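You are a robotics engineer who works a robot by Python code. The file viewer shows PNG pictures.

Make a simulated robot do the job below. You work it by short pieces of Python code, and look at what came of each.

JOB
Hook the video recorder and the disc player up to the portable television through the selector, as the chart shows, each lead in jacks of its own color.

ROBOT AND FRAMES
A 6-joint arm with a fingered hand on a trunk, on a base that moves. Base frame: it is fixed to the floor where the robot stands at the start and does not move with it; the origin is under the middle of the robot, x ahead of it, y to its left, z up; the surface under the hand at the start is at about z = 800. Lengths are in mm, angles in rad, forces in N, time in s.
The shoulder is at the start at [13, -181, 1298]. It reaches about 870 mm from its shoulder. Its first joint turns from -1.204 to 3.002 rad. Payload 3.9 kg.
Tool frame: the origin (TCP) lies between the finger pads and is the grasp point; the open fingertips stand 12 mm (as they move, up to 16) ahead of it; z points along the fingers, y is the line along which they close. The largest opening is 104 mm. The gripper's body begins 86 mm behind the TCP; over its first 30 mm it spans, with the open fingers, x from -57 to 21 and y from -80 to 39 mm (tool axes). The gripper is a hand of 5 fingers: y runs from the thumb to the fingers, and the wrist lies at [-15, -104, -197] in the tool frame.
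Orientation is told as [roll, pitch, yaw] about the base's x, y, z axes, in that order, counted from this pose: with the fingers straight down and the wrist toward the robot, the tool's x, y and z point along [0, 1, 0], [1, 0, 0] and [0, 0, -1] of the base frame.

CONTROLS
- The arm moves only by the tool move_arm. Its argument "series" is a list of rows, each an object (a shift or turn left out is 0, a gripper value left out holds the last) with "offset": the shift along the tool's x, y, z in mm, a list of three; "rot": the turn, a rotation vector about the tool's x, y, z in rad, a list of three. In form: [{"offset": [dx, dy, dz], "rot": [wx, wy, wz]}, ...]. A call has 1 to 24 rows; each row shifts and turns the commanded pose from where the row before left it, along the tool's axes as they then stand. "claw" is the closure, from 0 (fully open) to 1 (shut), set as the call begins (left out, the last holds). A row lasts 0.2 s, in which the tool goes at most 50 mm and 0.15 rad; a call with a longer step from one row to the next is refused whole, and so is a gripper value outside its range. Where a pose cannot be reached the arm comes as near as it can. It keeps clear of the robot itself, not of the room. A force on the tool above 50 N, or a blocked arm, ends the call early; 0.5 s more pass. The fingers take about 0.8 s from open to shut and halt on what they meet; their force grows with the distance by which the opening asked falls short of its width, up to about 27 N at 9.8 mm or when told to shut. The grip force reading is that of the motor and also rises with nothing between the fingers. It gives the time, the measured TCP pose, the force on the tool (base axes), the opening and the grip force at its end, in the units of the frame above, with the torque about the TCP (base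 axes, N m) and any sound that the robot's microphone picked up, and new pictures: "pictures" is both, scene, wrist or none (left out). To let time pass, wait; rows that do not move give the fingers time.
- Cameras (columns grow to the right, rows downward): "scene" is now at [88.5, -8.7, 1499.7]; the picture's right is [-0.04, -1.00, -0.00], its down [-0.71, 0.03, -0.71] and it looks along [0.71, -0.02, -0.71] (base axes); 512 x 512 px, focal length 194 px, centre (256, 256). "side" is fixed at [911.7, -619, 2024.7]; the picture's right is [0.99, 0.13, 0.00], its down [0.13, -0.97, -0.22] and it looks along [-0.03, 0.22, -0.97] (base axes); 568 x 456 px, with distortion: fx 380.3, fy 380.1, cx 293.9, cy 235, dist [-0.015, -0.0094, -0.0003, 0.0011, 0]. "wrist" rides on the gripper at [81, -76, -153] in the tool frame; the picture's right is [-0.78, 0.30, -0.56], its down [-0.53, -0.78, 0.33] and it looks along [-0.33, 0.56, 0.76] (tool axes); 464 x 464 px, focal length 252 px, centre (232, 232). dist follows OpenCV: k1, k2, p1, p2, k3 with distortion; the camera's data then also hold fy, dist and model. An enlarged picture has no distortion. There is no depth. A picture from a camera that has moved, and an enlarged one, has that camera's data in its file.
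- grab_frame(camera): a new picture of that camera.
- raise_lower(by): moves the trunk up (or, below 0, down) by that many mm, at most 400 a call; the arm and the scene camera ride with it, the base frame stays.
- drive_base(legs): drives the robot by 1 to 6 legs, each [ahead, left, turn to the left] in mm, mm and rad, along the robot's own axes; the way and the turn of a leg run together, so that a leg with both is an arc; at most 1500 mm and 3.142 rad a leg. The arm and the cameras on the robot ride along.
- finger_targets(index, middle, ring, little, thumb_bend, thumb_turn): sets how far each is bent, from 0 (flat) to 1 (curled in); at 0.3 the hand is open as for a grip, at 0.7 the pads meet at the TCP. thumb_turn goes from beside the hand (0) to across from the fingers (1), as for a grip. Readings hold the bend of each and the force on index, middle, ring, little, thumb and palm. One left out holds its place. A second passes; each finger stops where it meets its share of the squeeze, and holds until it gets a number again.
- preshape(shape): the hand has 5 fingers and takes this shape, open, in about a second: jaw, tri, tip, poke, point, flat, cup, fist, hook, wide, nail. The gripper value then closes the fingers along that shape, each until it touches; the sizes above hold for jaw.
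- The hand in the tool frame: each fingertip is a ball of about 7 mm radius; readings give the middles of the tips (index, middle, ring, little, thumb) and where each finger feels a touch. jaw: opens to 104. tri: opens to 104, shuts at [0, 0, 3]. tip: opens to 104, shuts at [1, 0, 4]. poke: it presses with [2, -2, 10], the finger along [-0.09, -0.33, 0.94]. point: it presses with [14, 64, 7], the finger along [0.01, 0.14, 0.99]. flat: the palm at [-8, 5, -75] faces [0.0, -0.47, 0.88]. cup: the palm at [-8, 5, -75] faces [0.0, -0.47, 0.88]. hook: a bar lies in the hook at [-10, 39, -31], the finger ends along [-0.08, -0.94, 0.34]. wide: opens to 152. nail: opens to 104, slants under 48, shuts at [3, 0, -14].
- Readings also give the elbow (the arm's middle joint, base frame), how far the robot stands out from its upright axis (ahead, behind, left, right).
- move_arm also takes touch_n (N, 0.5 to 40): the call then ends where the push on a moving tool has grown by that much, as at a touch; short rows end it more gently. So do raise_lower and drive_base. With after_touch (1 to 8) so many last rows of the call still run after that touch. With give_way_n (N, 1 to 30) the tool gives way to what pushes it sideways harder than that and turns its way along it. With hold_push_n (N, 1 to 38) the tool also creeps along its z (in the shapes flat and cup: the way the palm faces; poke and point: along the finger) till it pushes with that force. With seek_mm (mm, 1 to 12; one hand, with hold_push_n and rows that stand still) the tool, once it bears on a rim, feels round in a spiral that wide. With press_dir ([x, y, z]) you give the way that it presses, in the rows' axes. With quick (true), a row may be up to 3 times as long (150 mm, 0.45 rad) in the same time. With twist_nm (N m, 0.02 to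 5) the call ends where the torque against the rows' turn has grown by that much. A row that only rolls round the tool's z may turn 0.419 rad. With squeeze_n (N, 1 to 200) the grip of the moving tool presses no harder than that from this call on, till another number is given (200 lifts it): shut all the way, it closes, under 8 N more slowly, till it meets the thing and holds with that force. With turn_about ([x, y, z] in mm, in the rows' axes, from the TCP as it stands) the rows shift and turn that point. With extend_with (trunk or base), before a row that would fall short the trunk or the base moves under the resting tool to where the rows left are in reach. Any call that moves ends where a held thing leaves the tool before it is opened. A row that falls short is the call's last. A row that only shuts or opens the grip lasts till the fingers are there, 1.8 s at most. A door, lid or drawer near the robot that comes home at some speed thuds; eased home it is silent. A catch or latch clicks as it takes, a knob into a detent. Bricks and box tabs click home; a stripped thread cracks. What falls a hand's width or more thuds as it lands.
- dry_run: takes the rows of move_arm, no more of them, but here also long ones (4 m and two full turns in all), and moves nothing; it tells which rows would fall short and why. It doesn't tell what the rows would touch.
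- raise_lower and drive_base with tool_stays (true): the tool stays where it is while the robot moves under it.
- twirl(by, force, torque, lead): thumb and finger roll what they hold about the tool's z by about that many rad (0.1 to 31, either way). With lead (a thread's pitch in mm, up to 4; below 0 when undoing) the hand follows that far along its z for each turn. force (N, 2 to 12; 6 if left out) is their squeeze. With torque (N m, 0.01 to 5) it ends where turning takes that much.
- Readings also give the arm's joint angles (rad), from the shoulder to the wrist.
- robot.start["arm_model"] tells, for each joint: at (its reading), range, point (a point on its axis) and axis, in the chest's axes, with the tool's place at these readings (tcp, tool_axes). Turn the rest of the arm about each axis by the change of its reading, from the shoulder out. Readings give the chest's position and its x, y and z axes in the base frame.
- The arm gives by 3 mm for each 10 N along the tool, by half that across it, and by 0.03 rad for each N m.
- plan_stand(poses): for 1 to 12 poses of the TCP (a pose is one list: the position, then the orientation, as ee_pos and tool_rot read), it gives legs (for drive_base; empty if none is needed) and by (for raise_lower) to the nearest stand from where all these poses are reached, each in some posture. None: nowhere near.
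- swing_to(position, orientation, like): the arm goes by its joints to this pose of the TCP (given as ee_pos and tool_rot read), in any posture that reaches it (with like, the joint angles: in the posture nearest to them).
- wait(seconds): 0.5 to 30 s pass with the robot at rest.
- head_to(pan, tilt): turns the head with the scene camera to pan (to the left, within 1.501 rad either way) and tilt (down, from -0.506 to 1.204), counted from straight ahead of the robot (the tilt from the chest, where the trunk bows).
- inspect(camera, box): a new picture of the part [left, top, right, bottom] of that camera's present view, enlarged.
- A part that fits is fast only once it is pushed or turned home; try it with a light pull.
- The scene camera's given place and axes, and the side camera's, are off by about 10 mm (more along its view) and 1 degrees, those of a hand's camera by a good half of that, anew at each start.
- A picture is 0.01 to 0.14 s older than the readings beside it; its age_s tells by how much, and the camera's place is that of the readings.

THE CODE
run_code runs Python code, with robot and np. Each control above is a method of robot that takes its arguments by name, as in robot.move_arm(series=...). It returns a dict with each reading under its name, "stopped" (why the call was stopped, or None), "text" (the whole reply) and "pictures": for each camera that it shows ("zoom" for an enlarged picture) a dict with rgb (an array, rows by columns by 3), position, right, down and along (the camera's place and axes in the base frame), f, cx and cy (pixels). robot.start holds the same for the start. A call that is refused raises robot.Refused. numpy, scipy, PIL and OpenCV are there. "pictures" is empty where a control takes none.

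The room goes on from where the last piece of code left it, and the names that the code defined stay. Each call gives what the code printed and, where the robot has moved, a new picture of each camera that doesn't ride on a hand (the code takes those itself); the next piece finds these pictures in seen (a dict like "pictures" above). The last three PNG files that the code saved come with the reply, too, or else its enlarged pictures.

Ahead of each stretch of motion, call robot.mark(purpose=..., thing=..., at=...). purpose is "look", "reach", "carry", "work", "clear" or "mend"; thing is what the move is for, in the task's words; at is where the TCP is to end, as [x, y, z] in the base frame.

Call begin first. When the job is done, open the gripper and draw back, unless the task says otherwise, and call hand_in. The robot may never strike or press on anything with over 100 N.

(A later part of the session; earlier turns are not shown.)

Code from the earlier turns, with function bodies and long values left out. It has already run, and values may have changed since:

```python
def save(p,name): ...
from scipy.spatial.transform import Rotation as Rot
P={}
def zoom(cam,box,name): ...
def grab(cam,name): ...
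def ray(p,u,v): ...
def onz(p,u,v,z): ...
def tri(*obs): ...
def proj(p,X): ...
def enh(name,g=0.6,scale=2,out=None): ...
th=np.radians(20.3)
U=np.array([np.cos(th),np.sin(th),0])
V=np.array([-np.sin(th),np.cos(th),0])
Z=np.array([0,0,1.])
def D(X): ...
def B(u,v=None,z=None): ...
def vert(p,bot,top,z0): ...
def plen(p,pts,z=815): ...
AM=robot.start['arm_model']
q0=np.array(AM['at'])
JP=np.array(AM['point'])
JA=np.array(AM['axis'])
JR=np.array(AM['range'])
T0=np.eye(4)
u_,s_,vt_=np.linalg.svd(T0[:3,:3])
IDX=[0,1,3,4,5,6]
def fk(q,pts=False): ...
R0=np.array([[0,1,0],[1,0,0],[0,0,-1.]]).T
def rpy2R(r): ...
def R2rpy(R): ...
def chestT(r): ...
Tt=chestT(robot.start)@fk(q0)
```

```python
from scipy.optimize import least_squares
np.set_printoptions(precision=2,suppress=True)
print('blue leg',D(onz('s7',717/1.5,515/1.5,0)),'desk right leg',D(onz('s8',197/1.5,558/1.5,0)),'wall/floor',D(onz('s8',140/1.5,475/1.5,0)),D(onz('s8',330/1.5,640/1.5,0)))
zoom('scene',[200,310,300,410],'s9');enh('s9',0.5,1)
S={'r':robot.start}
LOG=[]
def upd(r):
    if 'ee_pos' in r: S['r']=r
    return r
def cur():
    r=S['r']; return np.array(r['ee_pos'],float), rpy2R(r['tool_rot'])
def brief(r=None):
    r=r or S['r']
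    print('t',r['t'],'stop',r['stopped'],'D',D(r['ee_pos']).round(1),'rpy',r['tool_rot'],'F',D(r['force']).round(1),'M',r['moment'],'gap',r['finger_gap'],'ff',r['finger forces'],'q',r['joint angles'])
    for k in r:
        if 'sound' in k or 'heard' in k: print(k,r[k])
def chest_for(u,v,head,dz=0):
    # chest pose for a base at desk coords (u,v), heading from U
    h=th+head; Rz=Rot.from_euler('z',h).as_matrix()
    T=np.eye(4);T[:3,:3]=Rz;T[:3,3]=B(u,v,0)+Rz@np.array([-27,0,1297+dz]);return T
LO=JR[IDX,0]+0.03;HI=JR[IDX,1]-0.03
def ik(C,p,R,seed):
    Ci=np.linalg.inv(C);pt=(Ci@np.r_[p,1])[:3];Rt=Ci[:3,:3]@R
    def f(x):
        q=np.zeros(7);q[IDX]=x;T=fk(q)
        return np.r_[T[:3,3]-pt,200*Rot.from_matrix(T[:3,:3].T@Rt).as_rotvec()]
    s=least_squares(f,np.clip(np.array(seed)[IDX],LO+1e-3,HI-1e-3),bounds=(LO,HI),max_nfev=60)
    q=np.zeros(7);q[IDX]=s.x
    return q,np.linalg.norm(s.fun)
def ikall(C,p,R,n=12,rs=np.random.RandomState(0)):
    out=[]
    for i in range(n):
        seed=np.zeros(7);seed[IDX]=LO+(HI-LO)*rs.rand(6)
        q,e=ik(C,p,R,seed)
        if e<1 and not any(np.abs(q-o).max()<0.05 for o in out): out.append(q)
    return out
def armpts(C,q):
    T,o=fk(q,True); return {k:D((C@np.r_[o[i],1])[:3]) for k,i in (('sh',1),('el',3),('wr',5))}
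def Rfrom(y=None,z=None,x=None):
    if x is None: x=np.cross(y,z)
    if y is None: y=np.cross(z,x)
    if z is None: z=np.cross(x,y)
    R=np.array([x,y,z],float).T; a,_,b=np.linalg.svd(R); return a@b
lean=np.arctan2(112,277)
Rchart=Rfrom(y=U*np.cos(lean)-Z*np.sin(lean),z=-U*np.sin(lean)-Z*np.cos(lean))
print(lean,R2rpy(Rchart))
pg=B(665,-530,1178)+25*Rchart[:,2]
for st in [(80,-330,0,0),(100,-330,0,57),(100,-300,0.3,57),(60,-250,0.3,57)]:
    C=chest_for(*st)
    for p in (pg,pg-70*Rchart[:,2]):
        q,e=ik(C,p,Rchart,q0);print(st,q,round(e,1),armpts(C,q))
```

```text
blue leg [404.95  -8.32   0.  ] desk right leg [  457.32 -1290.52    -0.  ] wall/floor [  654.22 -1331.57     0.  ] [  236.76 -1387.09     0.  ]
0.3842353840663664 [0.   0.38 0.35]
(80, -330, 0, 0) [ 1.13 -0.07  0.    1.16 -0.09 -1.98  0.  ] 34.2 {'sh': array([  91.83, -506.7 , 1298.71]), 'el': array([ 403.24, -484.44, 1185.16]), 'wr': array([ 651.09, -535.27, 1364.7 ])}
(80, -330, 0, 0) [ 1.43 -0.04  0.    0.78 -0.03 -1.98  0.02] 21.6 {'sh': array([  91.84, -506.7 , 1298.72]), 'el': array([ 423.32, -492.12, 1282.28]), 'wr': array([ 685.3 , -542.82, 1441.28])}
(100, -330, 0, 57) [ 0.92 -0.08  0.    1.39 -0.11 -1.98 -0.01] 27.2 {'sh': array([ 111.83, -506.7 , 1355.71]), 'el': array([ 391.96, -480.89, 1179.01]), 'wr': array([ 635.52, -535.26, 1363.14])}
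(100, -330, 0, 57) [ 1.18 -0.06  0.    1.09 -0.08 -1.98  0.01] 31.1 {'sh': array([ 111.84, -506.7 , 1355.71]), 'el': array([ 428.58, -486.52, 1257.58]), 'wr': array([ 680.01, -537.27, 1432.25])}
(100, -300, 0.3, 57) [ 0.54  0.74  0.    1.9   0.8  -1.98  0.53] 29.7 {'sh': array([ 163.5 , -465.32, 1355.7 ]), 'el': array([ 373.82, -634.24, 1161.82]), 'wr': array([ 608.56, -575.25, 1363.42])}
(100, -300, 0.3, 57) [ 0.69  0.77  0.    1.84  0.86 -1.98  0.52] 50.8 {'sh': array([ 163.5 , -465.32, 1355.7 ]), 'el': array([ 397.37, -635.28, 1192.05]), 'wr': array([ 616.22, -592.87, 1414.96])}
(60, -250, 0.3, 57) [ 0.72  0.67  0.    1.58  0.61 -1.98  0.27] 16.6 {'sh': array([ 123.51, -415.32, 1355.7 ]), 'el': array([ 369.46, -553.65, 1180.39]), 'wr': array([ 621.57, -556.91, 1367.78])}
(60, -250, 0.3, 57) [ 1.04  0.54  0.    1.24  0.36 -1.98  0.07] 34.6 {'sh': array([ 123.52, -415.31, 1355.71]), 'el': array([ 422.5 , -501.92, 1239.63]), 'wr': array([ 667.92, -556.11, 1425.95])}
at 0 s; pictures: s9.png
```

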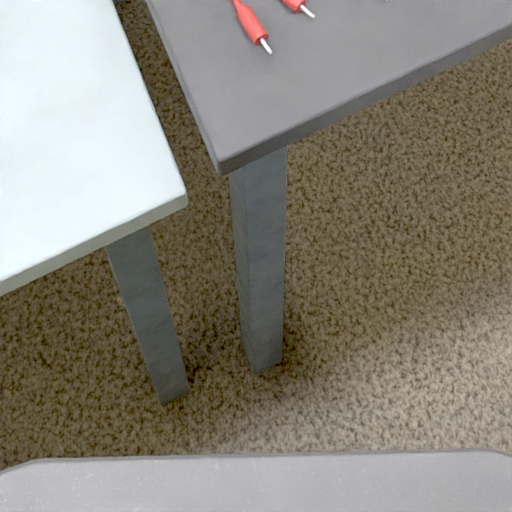

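```python
print('desk leg',D(onz('s9',257,374,0)),D(onz('s9',282,363,0)),'blue',D(onz('s9',163,405,0)),D(onz('s9',188,390,0)))
def Rch(beta,off,yaw=0):
    l=lean-off
    R=Rfrom(y=U*np.cos(l)-Z*np.sin(l),z=-U*np.sin(l)-Z*np.cos(l))
    R=R@Rot.from_rotvec([0,beta,0]).as_matrix()
    return Rot.from_euler('z',yaw).as_matrix()@R
for beta in (0.4,0.6):
  for off in (0,0.12):
    R=Rch(beta,off)
    for st in [(70,-270,0.3,57),(70,-330,0.3,57),(70,-400,0.3,57),(70,-350,0.5,57),(70,-350,0.3,0)]:
        C=chest_for(*st);o=[]
        for p in (pg,pg+Z*60):
            q,e=ik(C,p,R,q0);o.append((q[5].round(2),round(e,1)))
        print(beta,off,st,o,q,armpts(C,q)['el'],armpts(C,q)['wr'])
```

```text
desk leg [ 387.23 -118.68    0.  ] [ 386.26 -153.07    0.  ] blue [401.25   3.37   0.  ] [404.49 -30.95   0.  ]
0.4 0 (70, -270, 0.3, 57) [(np.float64(-1.83), np.float64(0.0)), (np.float64(-1.98), np.float64(0.4))] [ 0.78  0.84  0.    1.6   1.09 -1.98  0.66] [ 375.76 -618.84 1221.55] [ 624.3  -620.86 1416.69]
0.4 0 (70, -330, 0.3, 57) [(np.float64(-1.92), np.float64(0.0)), (np.float64(-1.98), np.float64(10.1))] [ 0.76  0.73  0.    1.72  1.03 -1.98  0.77] [ 381.83 -650.98 1199.28] [ 616.16 -628.85 1409.87]
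0.4 0 (70, -400, 0.3, 57) [(np.float64(-1.98), np.float64(6.6)), (np.float64(-1.98), np.float64(24.6))] [ 0.76  0.57  0.    1.79  0.92 -1.98  0.84] [ 390.06 -673.57 1174.53] [ 610.32 -643.42 1398.35]
0.4 0 (70, -350, 0.5, 57) [(np.float64(-1.14), np.float64(0.8)), (np.float64(-1.5), np.float64(0.0))] [ 0.32  1.4   0.    1.86  1.52 -1.5   1.01] [ 361.95 -763.59 1313.16] [ 624.72 -620.57 1416.97]
0.4 0 (70, -350, 0.3, 0) [(np.float64(-1.98), np.float64(13.2)), (np.float64(-1.98), np.float64(30.1))] [ 0.83  0.76  0.    1.77  1.12 -1.98  0.87] [ 389.94 -674.74 1160.17] [ 600.32 -645.76 1394.27]
0.4 0.12 (70, -270, 0.3, 57) [(np.float64(-1.64), np.float64(0.0)), (np.float64(-1.8), np.float64(0.0))] [ 0.66  0.94  0.    1.72  1.16 -1.8   0.7 ] [ 349.44 -649.57 1222.17] [ 600.77 -620.59 1411.82]
0.4 0.12 (70, -330, 0.3, 57) [(np.float64(-1.78), np.float64(0.0)), (np.float64(-1.93), np.float64(0.0))] [ 0.72  0.75  0.    1.79  0.99 -1.93  0.76] [ 375.   -656.24 1194.01] [ 600.76 -620.58 1411.82]
0.4 0.12 (70, -400, 0.3, 57) [(np.float64(-1.92), np.float64(0.0)), (np.float64(-1.98), np.float64(10.8))] [ 0.74  0.54  0.    1.85  0.82 -1.98  0.79] [ 388.87 -664.47 1167.76] [ 595.57 -630.93 1403.2 ]
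0.4 0.12 (70, -350, 0.5, 57) [(np.float64(-1.12), np.float64(15.2)), (np.float64(-1.26), np.float64(11.7))] [ 0.17  1.57  0.    1.91  1.55 -1.26  1.03] [ 349.63 -775.59 1360.84] [ 615.1  -612.34 1417.02]
0.4 0.12 (70, -350, 0.3, 0) [(np.float64(-1.96), np.float64(0.0)), (np.float64(-1.98), np.float64(15.2))] [ 0.83  0.73  0.    1.82  1.03 -1.98  0.83] [ 391.9  -667.62 1155.88] [ 589.89 -634.01 1399.66]
0.6 0 (70, -270, 0.3, 57) [(np.float64(-1.62), np.float64(0.0)), (np.float64(-1.76), np.float64(0.0))] [ 0.67  0.99  0.    1.6   1.35 -1.76  0.79] [ 346.32 -658.68 1232.51] [ 616.68 -653.71 1397.03]
0.6 0 (70, -330, 0.3, 57) [(np.float64(-1.7), np.float64(0.0)), (np.float64(-1.83), np.float64(0.0))] [ 0.7   0.83  0.    1.7   1.22 -1.83  0.9 ] [ 365.44 -680.74 1206.75] [ 616.67 -653.7  1397.04]
0.6 0 (70, -400, 0.3, 57) [(np.float64(-1.82), np.float64(0.0)), (np.float64(-1.95), np.float64(0.0))] [ 0.76  0.61  0.    1.77  1.03 -1.95  0.97] [ 389.12 -684.6  1180.21] [ 616.67 -653.7  1397.03]
0.6 0 (70, -350, 0.5, 57) [(np.float64(-0.99), np.float64(15.6)), (np.float64(-1.16), np.float64(13.8))] [ 0.12  1.63  0.    1.78  1.83 -1.16  0.97] [ 347.36 -776.1  1379.73] [ 635.46 -647.05 1402.1 ]
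0.6 0 (70, -350, 0.3, 0) [(np.float64(-1.86), np.float64(0.0)), (np.float64(-1.98), np.float64(3.2))] [ 0.87  0.76  0.    1.7   1.19 -1.98  0.96] [ 394.37 -673.72 1167.47] [ 613.95 -656.02 1394.37]
0.6 0.12 (70, -270, 0.3, 57) [(np.float64(-1.38), np.float64(0.0)), (np.float64(-1.54), np.float64(0.0))] [ 0.53  1.11  0.    1.71  1.43 -1.54  0.79] [ 316.35 -689.8  1245.42] [ 595.15 -653.71 1391.06]
0.6 0.12 (70, -330, 0.3, 57) [(np.float64(-1.52), np.float64(0.0)), (np.float64(-1.66), np.float64(0.0))] [ 0.6   0.92  0.    1.81  1.25 -1.66  0.9 ] [ 342.42 -707.55 1208.5 ] [ 595.14 -653.7  1391.06]
0.6 0.12 (70, -400, 0.3, 57) [(np.float64(-1.69), np.float64(0.0)), (np.float64(-1.83), np.float64(0.0))] [ 0.68  0.65  0.    1.87  1.02 -1.83  0.96] [ 373.48 -702.6  1171.5 ] [ 595.13 -653.7  1391.06]
0.6 0.12 (70, -350, 0.5, 57) [(np.float64(-0.94), np.float64(29.7)), (np.float64(-1.12), np.float64(28.0))] [ 0.12  1.61  0.    1.81  1.76 -1.12  0.96] [ 347.92 -776.12 1374.75] [ 632.3  -639.94 1403.06]
0.6 0.12 (70, -350, 0.3, 0) [(np.float64(-1.7), np.float64(0.0)), (np.float64(-1.86), np.float64(0.0))] [ 0.8   0.81  0.    1.8   1.19 -1.86  0.95] [ 380.05 -691.3  1162.28] [ 595.13 -653.7  1391.06]
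at 0 s; pictures: none, as the robot has not moved
```

```python
from scipy.spatial.transform import Slerp
def densify(keys,rad=40):
    # keys: list of (p,R); rounded polyline, returns dense list of poses
    ps=[np.array(k[0],float) for k in keys];Rs=Rot.from_matrix([k[1] for k in keys])
    n=len(keys);sl=Slerp(np.arange(n),Rs)
    L=[max(np.linalg.norm(ps[i+1]-ps[i]),333*(Rs[i].inv()*Rs[i+1]).magnitude(),1e-6) for i in range(n-1)]
    def at(s):
        i=min(int(s),n-2);return ps[i]+(ps[i+1]-ps[i])*(s-i), sl(min(s,n-1))
    out=[];s0=0
    for i in range(1,n):
        if i<n-1:
            r=min(rad,0.45*L[i-1],0.45*L[i]);a=i-r/L[i-1];b=i+r/L[i]
        else: a=b=i
        for s in np.linspace(s0,a,max(2,int((a-s0)*L[i-1]/2)+2)): out.append(at(s))
        if b>a:
            (pa,Ra),(pm,Rm),(pb,Rb)=at(a),at(i),at(b)
            va=(Rm.inv()*Ra).as_rotvec();vb=(Rm.inv()*Rb).as_rotvec()
            for t in np.linspace(0,1,20)[1:-1]:
                out.append(((1-t)**2*pa+2*t*(1-t)*pm+t*t*pb, Rm*Rot.from_rotvec((1-t)**2*va+t*t*vb)))
        s0=b
    return out
def sample(keys,v=45,w=0.13,rad=40,ease=True):
    d=densify(keys,rad)
    c=np.r_[0,np.cumsum([max(np.linalg.norm(d[i+1][0]-d[i][0])/v,(d[i][1].inv()*d[i+1][1]).magnitude()/w) for i in range(len(d)-1)])]
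    if ease and c[-1]>2:
        n=int(np.ceil(c[-1]+1.0));wts=np.ones(n);wts[0]=0.55;wts[-1]=0.45
    else:
        n=max(1,int(np.ceil(c[-1]-1e-6)));wts=np.ones(n)
    cs=np.cumsum(wts)/wts.sum()*c[-1];out=[]
    for s in cs:
        i=min(max(np.searchsorted(c,s)-1,0),len(d)-2);t=(s-c[i])/max(c[i+1]-c[i],1e-9);t=min(max(t,0),1)
        R=d[i][1]*Rot.from_rotvec(t*(d[i][1].inv()*d[i+1][1]).as_rotvec())
        out.append((d[i][0]+t*(d[i+1][0]-d[i][0]),R.as_matrix()))
    return out
def torows(p,R,poses):
    rows=[]
    for p2,R2 in poses:
        rows.append({'offset':[round(float(x),3) for x in R.T@(p2-p)],'rot':[round(float(x),5) for x in Rot.from_matrix(R.T@R2).as_rotvec()]});p,R=p2,R2
    return rows
def qnow(): return np.array(S['r']['joint angles'])
def check(poses,C=None,q=None,verbose=True):
    C=chestT(S['r']) if C is None else C;q=qnow() if q is None else q;E=[];Q=[];A=[]
    for p,R in poses:
        q,e=ik(C,p,R,q);E.append(e);Q.append(q);A.append(armpts(C,q))
    Q=np.array(Q)
    if verbose: print('n',len(poses),'max err',round(max(E),1),'qmin',Q.min(0),'qmax',Q.max(0),'max dq',np.abs(np.diff(Q,axis=0)).max().round(2) if len(Q)>1 else 0,'end',Q[-1],'el',A[-1]['el'].round(),'min el z',round(min(a['el'][2] for a in A)))
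    return max(E),Q,A
def go(keys,v=45,w=0.13,rad=40,ease=True,dry=False,force=False,**kw):
    p,R=cur();poses=sample([(p,R)]+[(k[0],k[1]) for k in keys],v,w,rad,ease)
    e,Q,A=check(poses,verbose=dry)
    if dry: return poses,Q,A
    if e>3 and not force:
        check(poses);raise Exception('IK error %.1f'%e)
    rows=torows(p,R,poses);nc=int(np.ceil(len(rows)/24));k=int(np.ceil(len(rows)/nc))
    for i in range(0,len(rows),k):
        r=upd(robot.move_arm(series=rows[i:i+k],**kw));kw.pop('claw',None)
        if r['stopped']: print('STOPPED',r['stopped']);break
    return r
def mark(purpose,thing,at): robot.mark(purpose=purpose,thing=thing,at=[round(float(x),1) for x in at])
def base():
    x,y,h=S['r']['robot x, y, heading'];return np.array([x,y,0.]),h
def leg_to(u,v,head,frm=None):
    b,h=frm or base();dh=th+head-h;d=Rot.from_euler('z',-h-dh/2).apply(B(u,v,0)-b)
    k=1 if abs(dh)<1e-4 else (dh/2)/np.sin(dh/2)
    return [round(float(d[0]*k),1),round(float(d[1]*k),1),round(float(dh),4)]
def baseT(b,h):
    T=np.eye(4);T[:3,:3]=Rot.from_euler('z',h).as_matrix();T[:3,3]=b;return T
def relpose(p,R,u,v,head):
    # pose to hold now so that after driving to (u,v,head) the tool is at (p,R)
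    M=baseT(*base())@np.linalg.inv(baseT(B(u,v,0),th+head));return (M@np.r_[p,1])[:3],M[:3,:3]@R
Rc=Rch(0.55,0.12)
ppre=B(675,-545,1250)
st=(70,-270,0.3)
p1,R1=relpose(ppre,Rc,*st);print(p1,R2rpy(R1),leg_to(*st))
p,R=cur()
poses,Q,A=go([(p1,R1)],dry=True)
print(robot.dry_run(series=torows(p,R,poses))['text'])
```

```text
[ 497.49 -445.41 1250.  ] [ 0.55  0.26 -0.3 ] [80.1, -268.2, 0.6523]
n 8 max err 0.0 qmin [ 0.43  0.68  0.    1.48  0.71 -1.97  0.01] qmax [ 1.02  0.89  0.    1.6   1.16 -1.31  0.68] max dq 0.13 end [ 1.02  0.88  0.    1.48  1.16 -1.97  0.68] el [  42. -481. 1211.] min el z 1074
every row is in reach
fingertips at the last pose, as now bent (base frame): [[553.0, -453.0, 1237.0], [547.0, -466.0, 1228.0], [541.0, -481.0, 1222.0], [534.0, -503.0, 1231.0], [442.0, -425.0, 1266.0]]
at 0 s; pictures: scene, side
```

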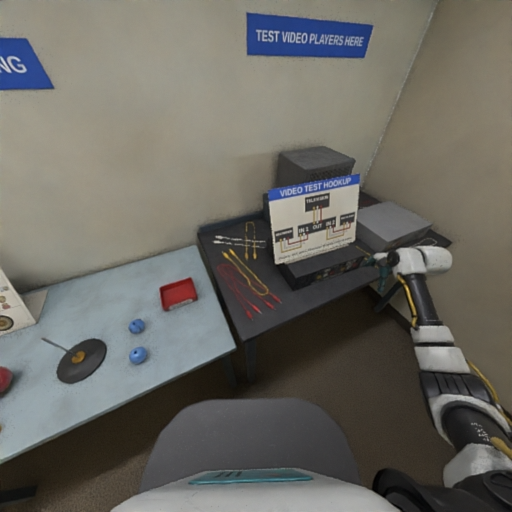

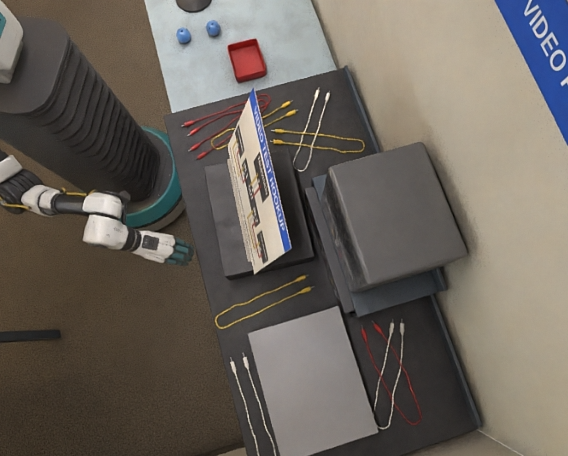

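```python
Rc=Rch(0.6,0.12)
ppre=B(672,-540,1245)
st=(70,-255,0.33)
p1,R1=relpose(ppre,Rc,*st)
go([(p1,R1)],dry=True)
mark('reach','chart',pg)
go([(p1,R1)]);brief()
r=upd(robot.drive_base(legs=[leg_to(*st)]));brief();print(r['text'])
print('base',D(base()[0]),base()[1]-th)
grab('wrist','w1')
```

```text
n 8 max err 0.0 qmin [ 0.42  0.69  0.    1.51  0.72 -1.85  0.01] qmax [ 0.91  1.04  0.    1.61  1.33 -1.31  0.73] max dq 0.13 end [ 0.91  1.04  0.    1.51  1.33 -1.85  0.73] el [ -10. -493. 1216.] min el z 1075
t 2.8 stop None D [ 283.4 -599.5 1246.7] rpy [0.598, 0.267, -0.326] F [-0.7 -0.1 -0.8] M [0.01, -0.05, 0.0] gap 103.9 ff [0.0, 0.0, 0.0, 0.1, 0.0, 0.0] q [0.888, 1.056, 0.0, 1.564, 1.363, -1.848, 0.77]
t 5.6 stop None D [ 676.1 -527.4 1246. ] rpy [0.6, 0.27, 0.371] F [-0.3 -0.1  0.4] M [0.0, -0.02, -0.04] gap 103.9 ff [0.0, 0.0, 0.1, 0.0, 0.0, 0.0] q [0.89, 1.056, 0.0, 1.56, 1.361, -1.848, 0.768]
t: 5.6
ee_pos: [817.1, -260.1, 1246.0]
tool_rot: [0.6, 0.27, 0.371]
force: [-0.2, -0.2, 0.4]
moment: [0.0, -0.02, -0.04]
finger_gap: 103.9
finger_force: 0.1
shape: jaw
bend: [0.3, 0.3, 0.3, 0.3, 0.3, 0.97]
finger forces: [0.0, 0.0, 0.1, 0.0, 0.0, 0.0]
fingertips: [[6.2, 58.2, 3.0], [-11.4, 59.2, 4.3], [-27.6, 58.7, 0.3], [-43.1, 57.1, -18.5], [-0.2, -58.9, 2.9]]
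joint angles: [0.89, 1.056, 0.0, 1.56, 1.361, -1.848, 0.768]
elbow: [574.5, -466.6, 1215.9]
trunk travel left (down, up): [-400.0, 57.0]
robot x, y, heading: [156.9, -210.9, 0.7]
stands out: [544.0, 284.0, 284.0, 608.0]
chest position: [138.2, -230.9, 1298.5]
chest axes: [[0.765, 0.6439, -0.0109], [-0.6439, 0.7651, 0.0048], [0.0114, 0.0034, 0.9999]]
head pan, tilt: [-0.037, 0.775]
base [  73.99 -252.23    0.  ] 0.34569816184515106
at 6 s; pictures: scene, side, w1.png
```

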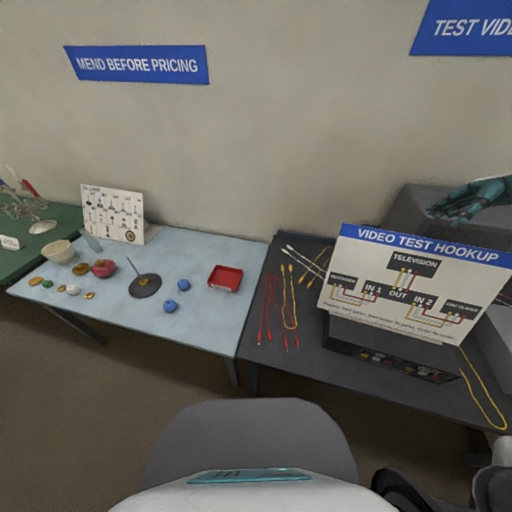

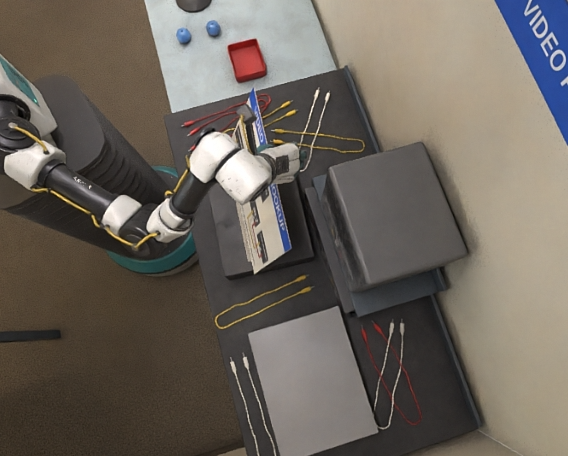

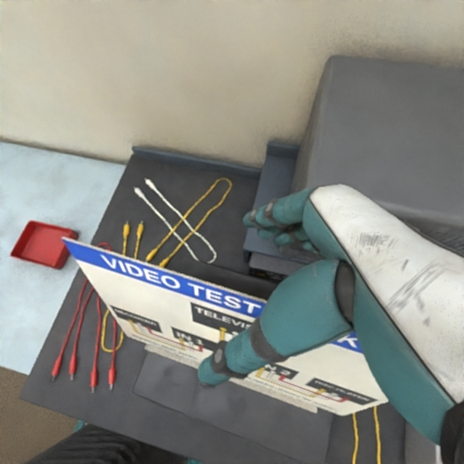

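```python
zoom('wrist',[40,180,280,420],'w2');enh('w2',1,2)
zoom('scene',[312,180,512,380],'s10');enh('s10',0.8,2)
for k in ('w1','s10'): print({a:b for a,b in P[k].items() if a!='rgb'})
```

```text
{'position': array([ 797.2, -288. , 1432. ]), 'right': array([ 0.62, -0.78, -0.06]), 'down': array([-0.75, -0.57, -0.35]), 'along': array([ 0.24,  0.26, -0.94]), 'f': 252.0, 'cx': 232.0, 'cy': 232.0, 'age_s': 0.02}
{'position': array([ 228. , -160.5, 1499.7]), 'right': array([ 0.62, -0.79, -0.  ]), 'down': array([-0.56, -0.43, -0.71]), 'along': array([ 0.56,  0.44, -0.71]), 'f': 497.9, 'cx': -143.4, 'cy': 194.6, 'age_s': 0.03}
at 6 s; pictures: w2.png, s10.png
```

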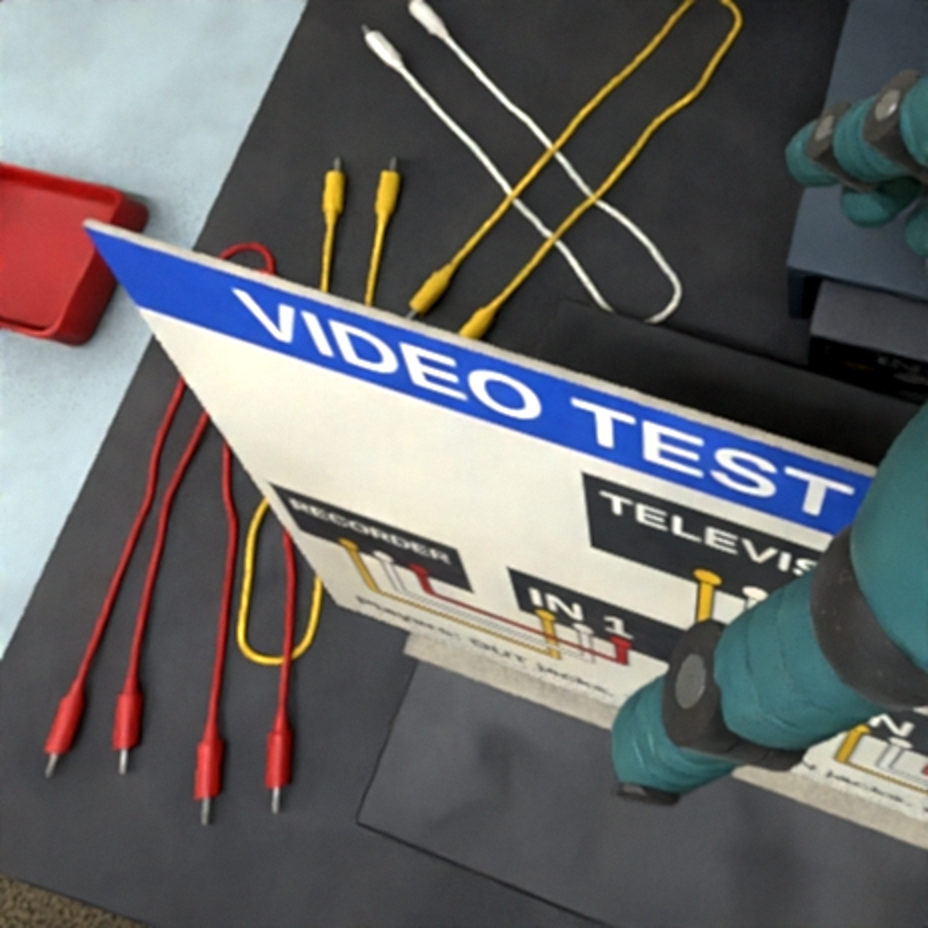

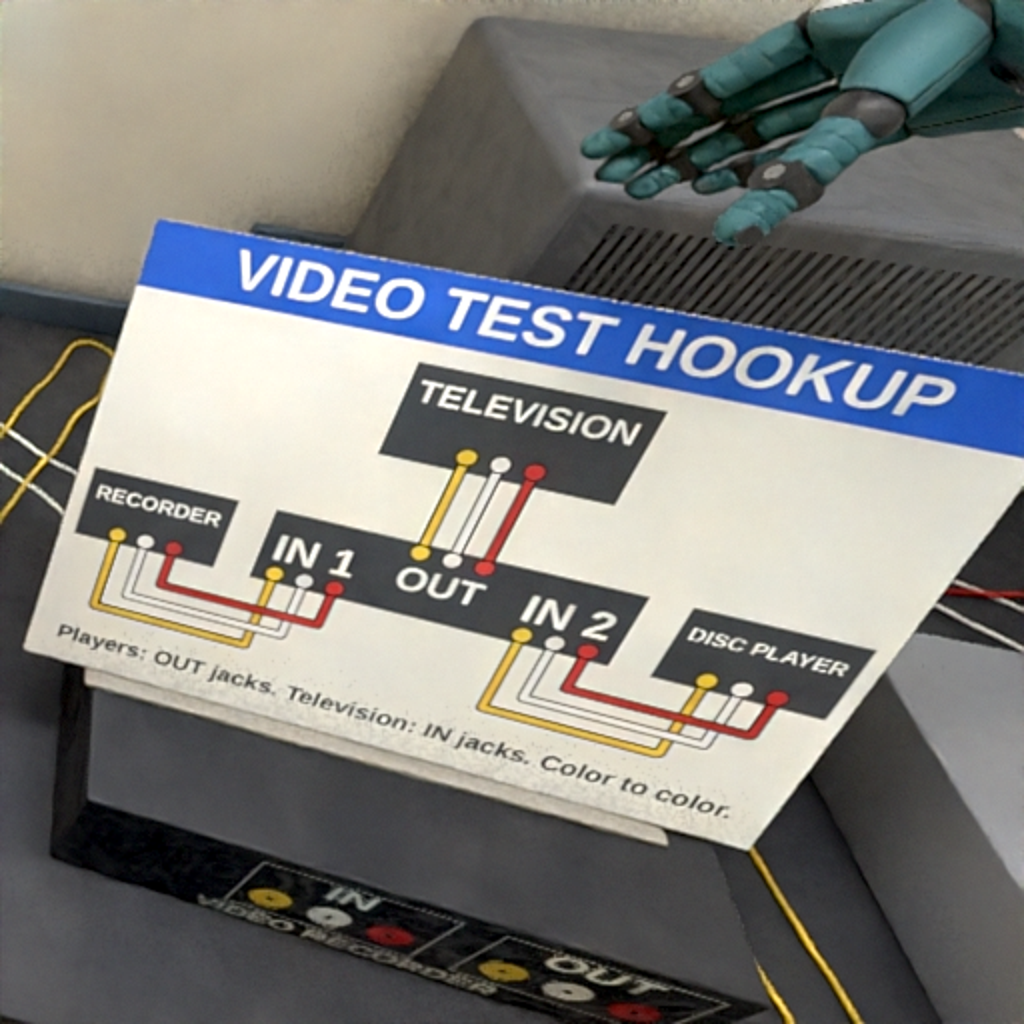

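```python
P['w0']=robot.start['pictures']['wrist']
CAM={}
def camof(n): return CAM.get(n) or {'s':'scene','d':'side','w':'wrist'}[n[0]]
CORR={c:np.zeros(6) for c in ('scene','side','wrist')}
def campose(n,corr=None):
    p=P[n];c=(corr or CORR)[camof(n)];R=np.array([p['right'],p['down'],p['along']],float).T
    a,_,b=np.linalg.svd(R);R=a@b
    return np.array(p['position'],float)+R@c[:3], R@Rot.from_rotvec(c[3:]).as_matrix()
def proj(n,X,corr=None):
    p=P[n];o,R=campose(n,corr);d=(np.asarray(X,float)-o)@R
    return np.stack([p['cx']+p['f']*d[...,0]/d[...,2],p['cy']+p['f']*d[...,1]/d[...,2]],-1)
def ray(n,u,v):
    p=P[n];o,R=campose(n);d=R@np.array([(u-p['cx'])/p['f'],(v-p['cy'])/p['f'],1]);return o,d/np.linalg.norm(d)
OBS={
'chartTL':[('s1',38,116),('d1',243,72),('w2',42,113),('s10',79.5,110)],
'chartBL':[('s1',72,463),('w2',169,302.5),('s10',11,324)],
'chartBR':[('s2',334,181),('d6',220,217),('s10',375.5,425.5)],
'chartTR':[('s1',467,39),('d2',185,244)],
'recTFL':[('s2',102,329),('d1',120,270),('w2',178.5,411.5),('s10',44,400)],
'recTFR':[('s2',376,235),('d6',101,228)],
'red1':[('s4',267,471),('d1',62,167),('w2',23.5,387.5)],
'red2':[('s4',303,441),('d1',78,191),('w2',61.5,386)],
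'red3':[('s4',363,425),('d1',81,230),('w2',102.5,411.5)],
'red4':[('s4',391,398),('d1',97,252),('w2',138,406)],
'yA1':[('s4',140,182),('d1',341,104),('w2',168.5,78.5)],
'yA2':[('s4',167,167),('d1',355,127),('w2',197,78.5)],
'wA1':[('s4',95,134),('d1',407,71),('w2',181,12.5)],
'yB1':[('s4',243,215),('d1',289,179)],
'rIy':[('s2',193,324),('s10',135,449),('w0',81,155)],
'rIw':[('s2',220,315),('s10',165,458),('w0',117,168)],
'rIr':[('s2',246,306),('s10',195,467.5),('w0',151,179)],
'rOy':[('s2',290,291),('s10',252.5,486),('w0',200,196)],
'rOw':[('s2',313,282),('s10',284,495.5),('w0',224,204)],
'rOr':[('s2',337,274),('s10',317.5,506.5)],
'discFL':[('s3',228,283),('d3',91,182)],'discFR':[('s3',405,211),('d3',156,429)],'discBR':[('s3',233,121),('d3',336,371)],
'riserFL':[('d8',196,78.5),('w2',394,132)],
}
def toolpt(r,x): return np.array(r['ee_pos'])+rpy2R(r['tool_rot'])@np.array(x,float)
KNOWN=[('s10',298.5,73,toolpt(S['r'],[6.2,58.2,3]),3),('s10',366.5,113,toolpt(S['r'],[-0.2,-58.9,2.9]),3),('w2',405,79,toolpt(S['r'],[6.2,58.2,3]),4),('w2',322,381,toolpt(S['r'],[-0.2,-58.9,2.9]),6),('s2',435,372,toolpt(robot.start,[-0.2,-58.9,2.9]),3)]
LM={}
def bundle(verbose=True):
    names=[n for n in OBS if len(OBS[n])>1];cams=list(CORR)
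    x0=np.r_[np.concatenate([CORR[c] for c in cams]),np.concatenate([tri(*OBS[n])[0] for n in names])]
    sig={'scene':[7,7,10,.012,.012,.012],'side':[7,7,12,.012,.012,.012],'wrist':[3,3,5,.007,.007,.007]}
    def f(x):
        corr={c:x[6*i:6*i+6] for i,c in enumerate(cams)};res=[corr[c]/np.array(sig[c]) for c in cams]
        cp={}
        def pj(n,X):
            if n not in cp: cp[n]=campose(n,corr)
            o,R=cp[n];d=(X-o)@R;p=P[n];return np.array([p['cx']+p['f']*d[0]/d[2],p['cy']+p['f']*d[1]/d[2]]),d[2]
        for j,n in enumerate(names):
            X=x[18+3*j:21+3*j]
            for pn,u,v in OBS[n]:
                q,z=pj(pn,X);res.append((q-[u,v])/np.hypot(1.0,0.4*P[pn]['f']/z))
        for pn,u,v,X,s in KNOWN: res.append((pj(pn,X)[0]-[u,v])/s)
        return np.concatenate(res)
    s=least_squares(f,x0,x_scale=np.r_[np.tile([1,1,1,.001,.001,.001],3),np.ones(len(x0)-18)],loss='soft_l1',max_nfev=30)
    for i,c in enumerate(cams): CORR[c]=s.x[6*i:6*i+6]
    for j,n in enumerate(names): LM[n]=s.x[18+3*j:21+3*j]
    if verbose:
        print('rms',np.sqrt(np.mean(s.fun**2)).round(2))
        for c in cams: print(c,CORR[c][:3],np.degrees(CORR[c][3:]))
bundle()
for n in LM: print(n,D(LM[n]).round(1),tri(*OBS[n])[1])
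```

```text
rms 0.44
scene [-0.36 -0.55 -3.57] [ 0.09 -0.16 -1.1 ]
side [ 8.55  3.65 -0.46] [ 0.    0.05 -0.32]
wrist [-3.98 -2.27  4.52] [ 0.3  -0.12 -0.13]
chartTL [ 673.7 -321.7 1178.9] [1.0, 0.7, 0.5, 0.8]
chartBL [ 560.6 -320.7  902. ] [0.4, 0.8, 0.9]
chartBR [ 564.1 -741.6  901. ] [0.5, 0.8, 0.3]
chartTR [ 678.2 -743.3 1178.3] [0.2, 0.2]
recTFL [ 473.1 -370.4  890.5] [1.4, 0.8, 0.2, 1.4]
recTFR [ 476.8 -729.2  893.2] [0.1, 0.1]
red1 [ 407.3 -159.6  806.8] [0.2, 0.8, 0.6]
red2 [ 423.1 -201.   806. ] [0.2, 0.4, 0.4]
red3 [ 417.4 -259.8  806.3] [0.8, 0.3, 0.8]
red4 [ 434.5 -296.8  805.7] [0.1, 0.5, 0.4]
yA1 [ 810.2 -147.4  807.3] [1.2, 0.5, 0.9]
yA2 [ 822.8 -186.1  806.8] [0.6, 0.7, 0.1]
wA1 [ 914.2 -116.5  808.7] [0.2, 0.6, 0.6]
yB1 [ 714.3 -245.8  805.6] [0.3, 0.3]
rIy [ 473.9 -495.   840.8] [0.6, 0.6, 0.9]
rIw [ 472.3 -528.3  843.5] [0.5, 0.5, 0.2]
rIr [ 473.  -563.2  843.1] [0.6, 0.8, 0.5]
rOy [ 471.8 -623.4  845.2] [0.2, 0.2, 0.1]
rOw [ 473.3 -657.7  844.3] [0.6, 0.7, 0.6]
rOr [ 468.8 -685.2  852.6] [0.0, 0.0]
discFL [ 512.  -905.5  886.8] [0.4, 0.4]
discFR [  539.4 -1263.7   885.8] [0.4, 0.4]
discBR [  813.6 -1245.8   883.8] [1.0, 1.0]
riserFL [ 800.1 -487.8  910.2] [0.1, 0.1]
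at 6 s; pictures: none, as the robot has not moved
```

```python
CH0={k:LM[k].copy() for k in ('chartTL','chartTR','chartBL','chartBR','recTFL','recTFR','discFL','discFR','discBR')}
top=(LM['chartTL']+LM['chartTR'])/2;bot=(LM['chartBL']+LM['chartBR'])/2
dn=(bot-top)/np.linalg.norm(bot-top)
pg=top+22*dn-1.5*U
Rc=Rch(0.6,0.10,yaw=0.01)
mark('reach','chart',pg)
go([(pg-45*dn,Rc),(pg,Rc)],v=30,claw=0.35);brief()
r=upd(robot.move_arm(series=[{}],claw=1.0));brief()
print(r['fingertips'],r['bend'])
grab('wrist','w3')
```

```text
t 7.0 stop None D [ 665.5 -532.2 1159.1] rpy [0.593, 0.281, 0.365] F [-0.1  0.7  0.3] M [-0.04, -0.01, 0.02] gap 67.6 ff [0.0, 0.1, 0.0, 0.0, 0.0, 0.0] q [0.438, 1.288, 0.0, 1.67, 1.569, -1.431, 0.754]
t 10.6 stop None D [ 664.7 -531.8 1159.3] rpy [0.596, 0.279, 0.365] F [-0.  -0.6 -1.1] M [0.06, -0.07, 0.01] gap 1.0 ff [12.2, 11.2, 2.8, 0.0, 24.2, 0.1] q [0.442, 1.286, 0.0, 1.67, 1.569, -1.433, 0.754]
[[7.3, 5.8, 2.4], [-6.5, 3.8, 3.5], [-26.5, 1.7, -1.2], [-43.1, 38.9, -12.2], [2.4, -7.2, 2.3]] [0.71, 0.71, 0.72, 0.47, 0.69, 1.0]
at 11 s; pictures: scene, side, w3.png
```

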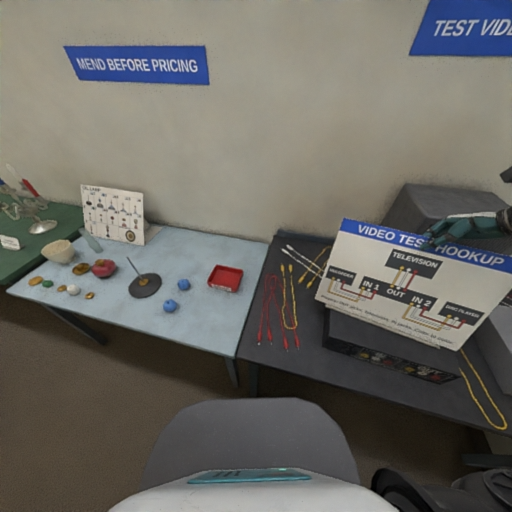

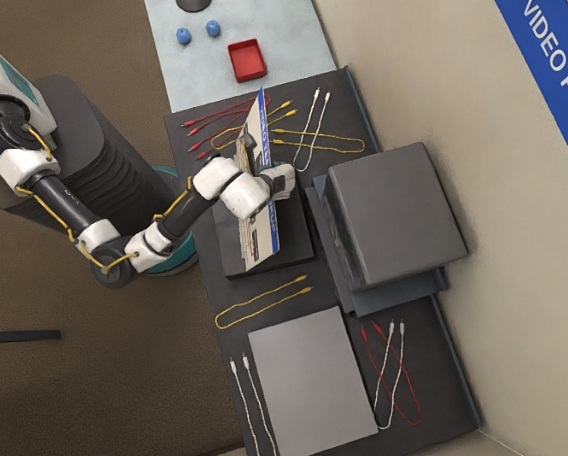

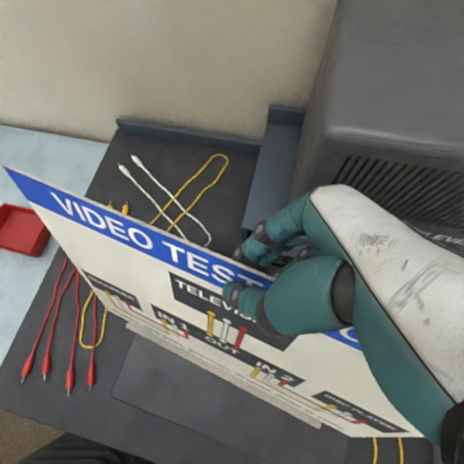

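```python
p,R=cur()
mark('carry','chart',B(850,180,1020))
go([(p+Z*50,R)],v=18);brief()
r=upd(robot.wait(seconds=0.5));brief()
zoom('scene',[290,160,512,382],'s11');enh('s11',0.8,1.5)
zoom('side',[180,60,400,290],'d11');enh('d11',0.8,1.5)
```

```text
t 12.7 stop None D [ 666.  -531.2 1207.6] rpy [0.602, 0.283, 0.366] F [-1.5  0.  -3. ] M [0.03, -0.03, -0.03] gap 0.0 ff [14.6, 7.3, 0.8, 0.0, 22.0, 0.1] q [0.667, 1.194, 0.0, 1.63, 1.497, -1.651, 0.784]
t 13.2 stop None D [ 667.4 -530.3 1207.6] rpy [0.602, 0.282, 0.367] F [-1.1  0.3 -2.9] M [0.01, -0.08, -0.01] gap 0.0 ff [13.0, 7.0, 1.5, 0.0, 20.6, 0.0] q [0.665, 1.194, 0.0, 1.628, 1.497, -1.648, 0.782]
at 13 s; pictures: scene, side, s11.png, d11.png
```

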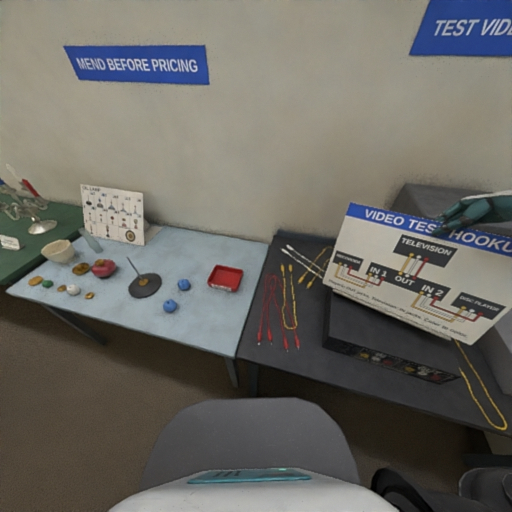

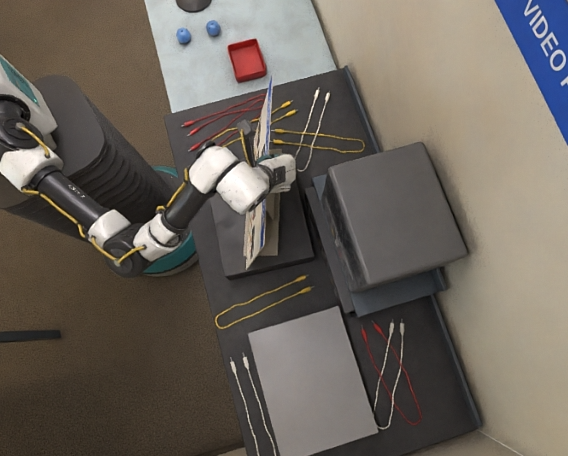

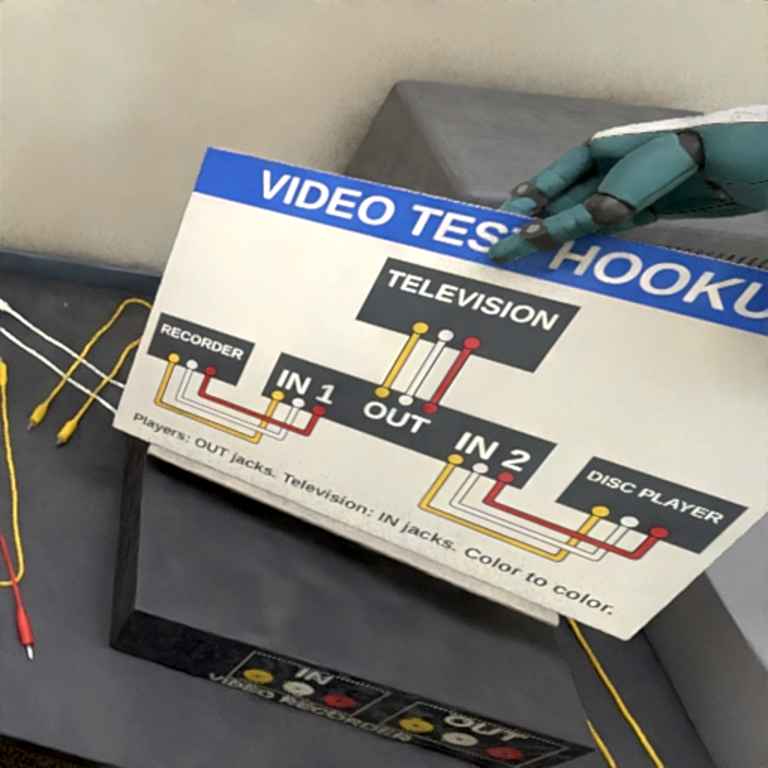

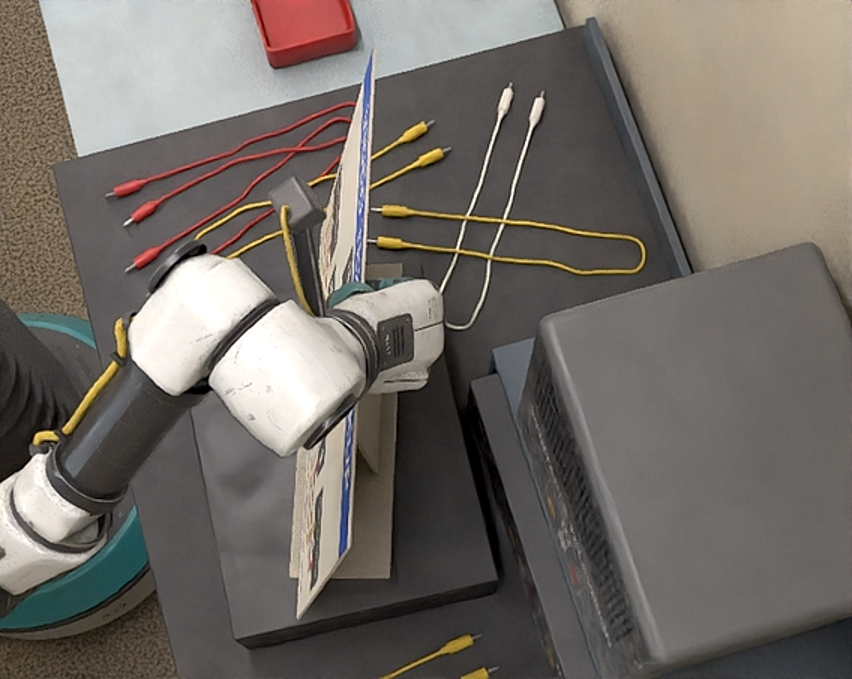

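```python
ex=(CH0['chartTR']-CH0['chartTL']+CH0['chartBR']-CH0['chartBL']);ex[2]=0;ex/=np.linalg.norm(ex)
# chart frame: origin at bottom middle, x right, y back (level), z up
Tch0=np.eye(4);Tch0[:3,:3]=np.array([ex,np.cross(Z,ex),Z]).T;Tch0[:3,3]=bot
nrm=np.cross(ex,dn)
def onplane(n,u,v,p0,nn):
    o,d=ray(n,u,v);return o+d*((p0-o)@nn)/(d@nn)
def inv(T): return np.linalg.inv(T)
def ap(T,X): return np.asarray(X,float)@T[:3,:3].T+T[:3,3]
CF={k:ap(inv(Tch0),CH0['chart'+k]) for k in ('TL','TR','BL','BR')}
for k,q in {'tvY':(466,458),'tvR':(536,472),'recY':(117,536),'dR':(777,699),'dY':(707,681),'i1R':(334,589),'i2R':(588,652)}.items():
    CF[k]=ap(inv(Tch0),onplane('s10',q[0]/2,q[1]/2,bot,nrm))
for k,q in {'footFL':(85,684),'footFR':(667,844)}.items(): print(k,ap(inv(Tch0),onz('s10',q[0]/2,q[1]/2,892)))
print(CF)
def fitpose(obs,T):
    def mk(x):
        M=T.copy();M[:3,:3]=Rot.from_rotvec(x[3:]).as_matrix()@T[:3,:3];M[:3,3]+=x[:3];return M
    s=least_squares(lambda x:np.concatenate([proj(n,ap(mk(x),X))-[u,v] for n,u,v,X in obs]),np.zeros(6),x_scale=[1,1,1,.003,.003,.003]);return mk(s.x),np.sqrt(np.mean(s.fun**2))
k=1.5
obs=[('s11',a/k,b/k,CF[n]) for n,a,b in [('TL',208,147),('BL',113,427),('BR',630,641),('tvY',420,328),('tvR',471,343),('recY',174,358),('dR',659,532),('dY',599,511),('i1R',319,410),('i2R',505,477)]]+[('d11',a/k,b/k,CF[n]) for n,a,b in [('TL',373,48),('TR',349,551),('BR',298,616)]]
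Tch,e=fitpose(obs,Tch0);print(e,D(Tch[:3,3]),np.degrees(Rot.from_matrix(Tch0[:3,:3].T@Tch[:3,:3]).as_euler('xyz')))
for q in [(391,578),(289,577),(402,264)]: print('foot',ap(inv(Tch),onplane('d11',q[0]/k,q[1]/k,Tch[:3,3]-5*Tch[:3,2],Tch[:3,2])))
def toolT():
    p,R=cur();T=np.eye(4);T[:3,:3]=R;T[:3,3]=p;return T
Ttc=inv(toolT())@Tch
zoom('scene',[130,220,280,370],'s12');enh('s12',0.8,1.5)
```

```text
footFL [-166.9    -7.37   -9.52]
footFR [171.61  -5.74  -9.52]
{'TL': array([-208.37,  113.31,  277.42]), 'TR': array([213.27, 113.78, 276.74]), 'BL': array([-210.41,    0.24,    0.49]), 'BR': array([210.41,  -0.24,  -0.49]), 'tvY': array([-16.59,  75.76, 184.87]), 'tvR': array([ 17.78,  75.98, 185.41]), 'recY': array([-176.81,   38.1 ,   92.97]), 'dR': array([176.71,  38.02,  92.77]), 'dY': array([143.11,  38.19,  93.19]), 'i1R': array([-50.48,  38.22,  93.26]), 'i2R': array([84.41, 38.11, 93.01])}
1.1833513615330815 [ 596.19 -529.01  940.82] [  8.11  -3.39 -14.53]
foot [167.68  92.21  -5.  ]
foot [166.21  -9.3   -5.  ]
foot [-170.97   90.3    -5.  ]
at 13 s; pictures: s12.png
```

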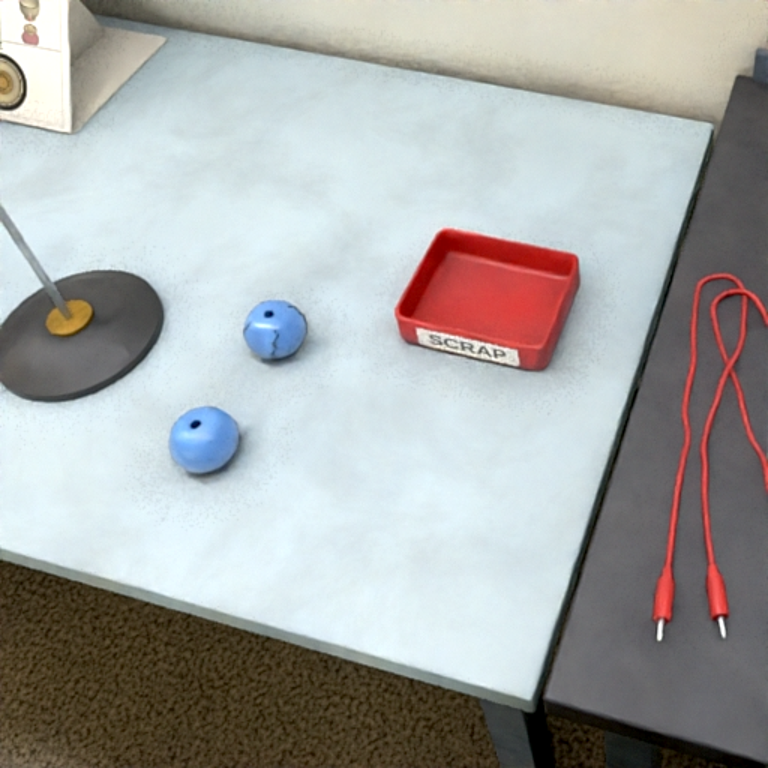

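```python
k=1.5
for n,a,b in [('tFR',(725,395),(535,702)),('tBR',(602,78),(714,124)),('trayBL',(490,208),(441,229)),('trayBR',(588,178),(579,254)),('knob1',(412,318),(269,314)),('knob2',(415,408),(196,424)),('signfoot',(148,214),(165,37))]:
    OBS[n]=[('s7',a[0]/k,a[1]/k),('s12',b[0]/k,b[1]/k)]
OBS['knob1'].append(('d9',539/k,67/k));OBS['knob2'].append(('d9',464/k,85/k));OBS['trayBL'].append(('d9',645/k,107/k))
for n in ('tFR','tBR','trayBL','trayBR','knob1','knob2','signfoot'):
    X,e=tri(*OBS[n]);print(n,D(X).round(),e)
def chartT(u,v,z,phi):
    T=np.eye(4);T[:3,:3]=Rot.from_euler('z',phi).as_matrix()@Tch0[:3,:3];T[:3,3]=B(u,v,z+9.5);return T
Tp=chartT(722,285,755,0.33)@inv(Ttc)
print(D(Tp[:3,3]))
for st in [(70,300,0.85,0),(70,330,0.85,0),(70,260,0.9,0),(70,330,1.0,0)]:
    C=chest_for(*st)
    q,e=ik(C,Tp[:3,3],Tp[:3,:3],qnow());print(st,q,round(e,1),armpts(C,q))
```

```text
tFR [373. -75. 695.] [0.7, 0.7]
tBR [1036.  -27.  708.] [1.3, 1.3]
trayBL [736. 177. 760.] [0.6, 0.2, 0.7]
trayBR [747.  32. 759.] [3.5, 3.5]
knob1 [584. 275. 768.] [1.5, 1.8, 3.3]
knob2 [462. 266. 771.] [1.5, 1.8, 3.0]
signfoot [942. 677. 730.] [1.9, 1.9]
[ 822.28  320.58 1019.29]
(70, 300, 0.85, 0) [ 1.17  0.8   0.    0.37  0.93 -1.55 -0.1 ] 15.0 {'sh': array([ 210.56,  192.27, 1298.71]), 'el': array([ 536.56,  204.91, 1236.06]), 'wr': array([ 848.45,  183.36, 1193.67])}
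(70, 330, 0.85, 0) [ 1.14  0.84  0.    0.37  0.96 -1.58 -0.14] 15.6 {'sh': array([ 210.56,  222.27, 1298.71]), 'el': array([ 536.73,  218.88, 1235.74]), 'wr': array([ 847.64,  184.18, 1194.09])}
(70, 260, 0.9, 0) [ 1.16  0.79  0.    0.37  0.93 -1.53 -0.06] 11.8 {'sh': array([ 215.77,  159.43, 1298.71]), 'el': array([ 540.63,  188.54, 1235.6 ]), 'wr': array([ 853.13,  182.78, 1192.67])}
(70, 330, 1.0, 0) [ 1.    1.04  0.    0.39  1.13 -1.6  -0.14] 6.5 {'sh': array([ 225.08,  244.48, 1298.71]), 'el': array([ 550.19,  223.44, 1233.72]), 'wr': array([ 861.05,  184.34, 1191.75])}
at 13 s; pictures: none, as the robot has not moved
```

```python
for n,q in {'FR corner':(725,395),'BR corner':(602,78),'disc right':(325,400),'disc back':(290,366),'disc front':(215,500),'spindle':(240,425)}.items(): print(n,D(onz('s7',q[0]/1.5,q[1]/1.5,722)).round())
print('tray bottom FR',D(tri(('s7',607/1.5,246/1.5),('s12',543/1.5,371/1.5),('d9',601/1.5,215/1.5))[0]))
print('spindle tip',D(tri(('s7',130/1.5,363/1.5),('s7',130/1.5,363/1.5+1e-3),('w1',0,0))[0]) if 0 else '')
Tp=chartT(730,320,722,0.30)@inv(Ttc)
print(D(Tp[:3,3]))
for st in [(110,300,0.9,0),(120,300,1.0,0),(120,300,1.0,-60)]:
    C=chest_for(*st)
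    q,e=ik(C,Tp[:3,3],Tp[:3,:3],qnow());print(st,q,round(e,1),armpts(C,q))
```

```text
FR corner [363. -74. 722.]
BR corner [1017.  -28.  722.]
disc right [537. 389. 722.]
disc back [600. 436. 722.]
disc front [461. 487. 722.]
spindle [541. 479. 722.]
tray bottom FR [632.3   26.31 724.21]
spindle tip 
[831.3  352.56 986.29]
(110, 300, 0.9, 0) [ 0.8   0.85  0.    0.76  1.19 -1.54  0.12] 0.0 {'sh': array([ 255.76,  199.42, 1298.7 ]), 'el': array([ 561.1 ,  182.46, 1168.93]), 'wr': array([ 875.47,  214.65, 1156.75])}
(120, 300, 1.0, 0) [ 0.42  1.09  0.    1.01  1.54 -1.4   0.26] 0.0 {'sh': array([ 275.06,  214.46, 1298.7 ]), 'el': array([ 570.31,  131.28, 1171.14]), 'wr': array([ 875.46,  214.66, 1156.75])}
(120, 300, 1.0, -60) [ 0.42  1.18  0.    1.12  1.6  -1.45  0.37] 0.0 {'sh': array([ 275.06,  214.46, 1238.7 ]), 'el': array([ 575.46,  115.15, 1137.39]), 'wr': array([ 875.46,  214.66, 1156.76])}
at 13 s; pictures: none, as the robot has not moved
```

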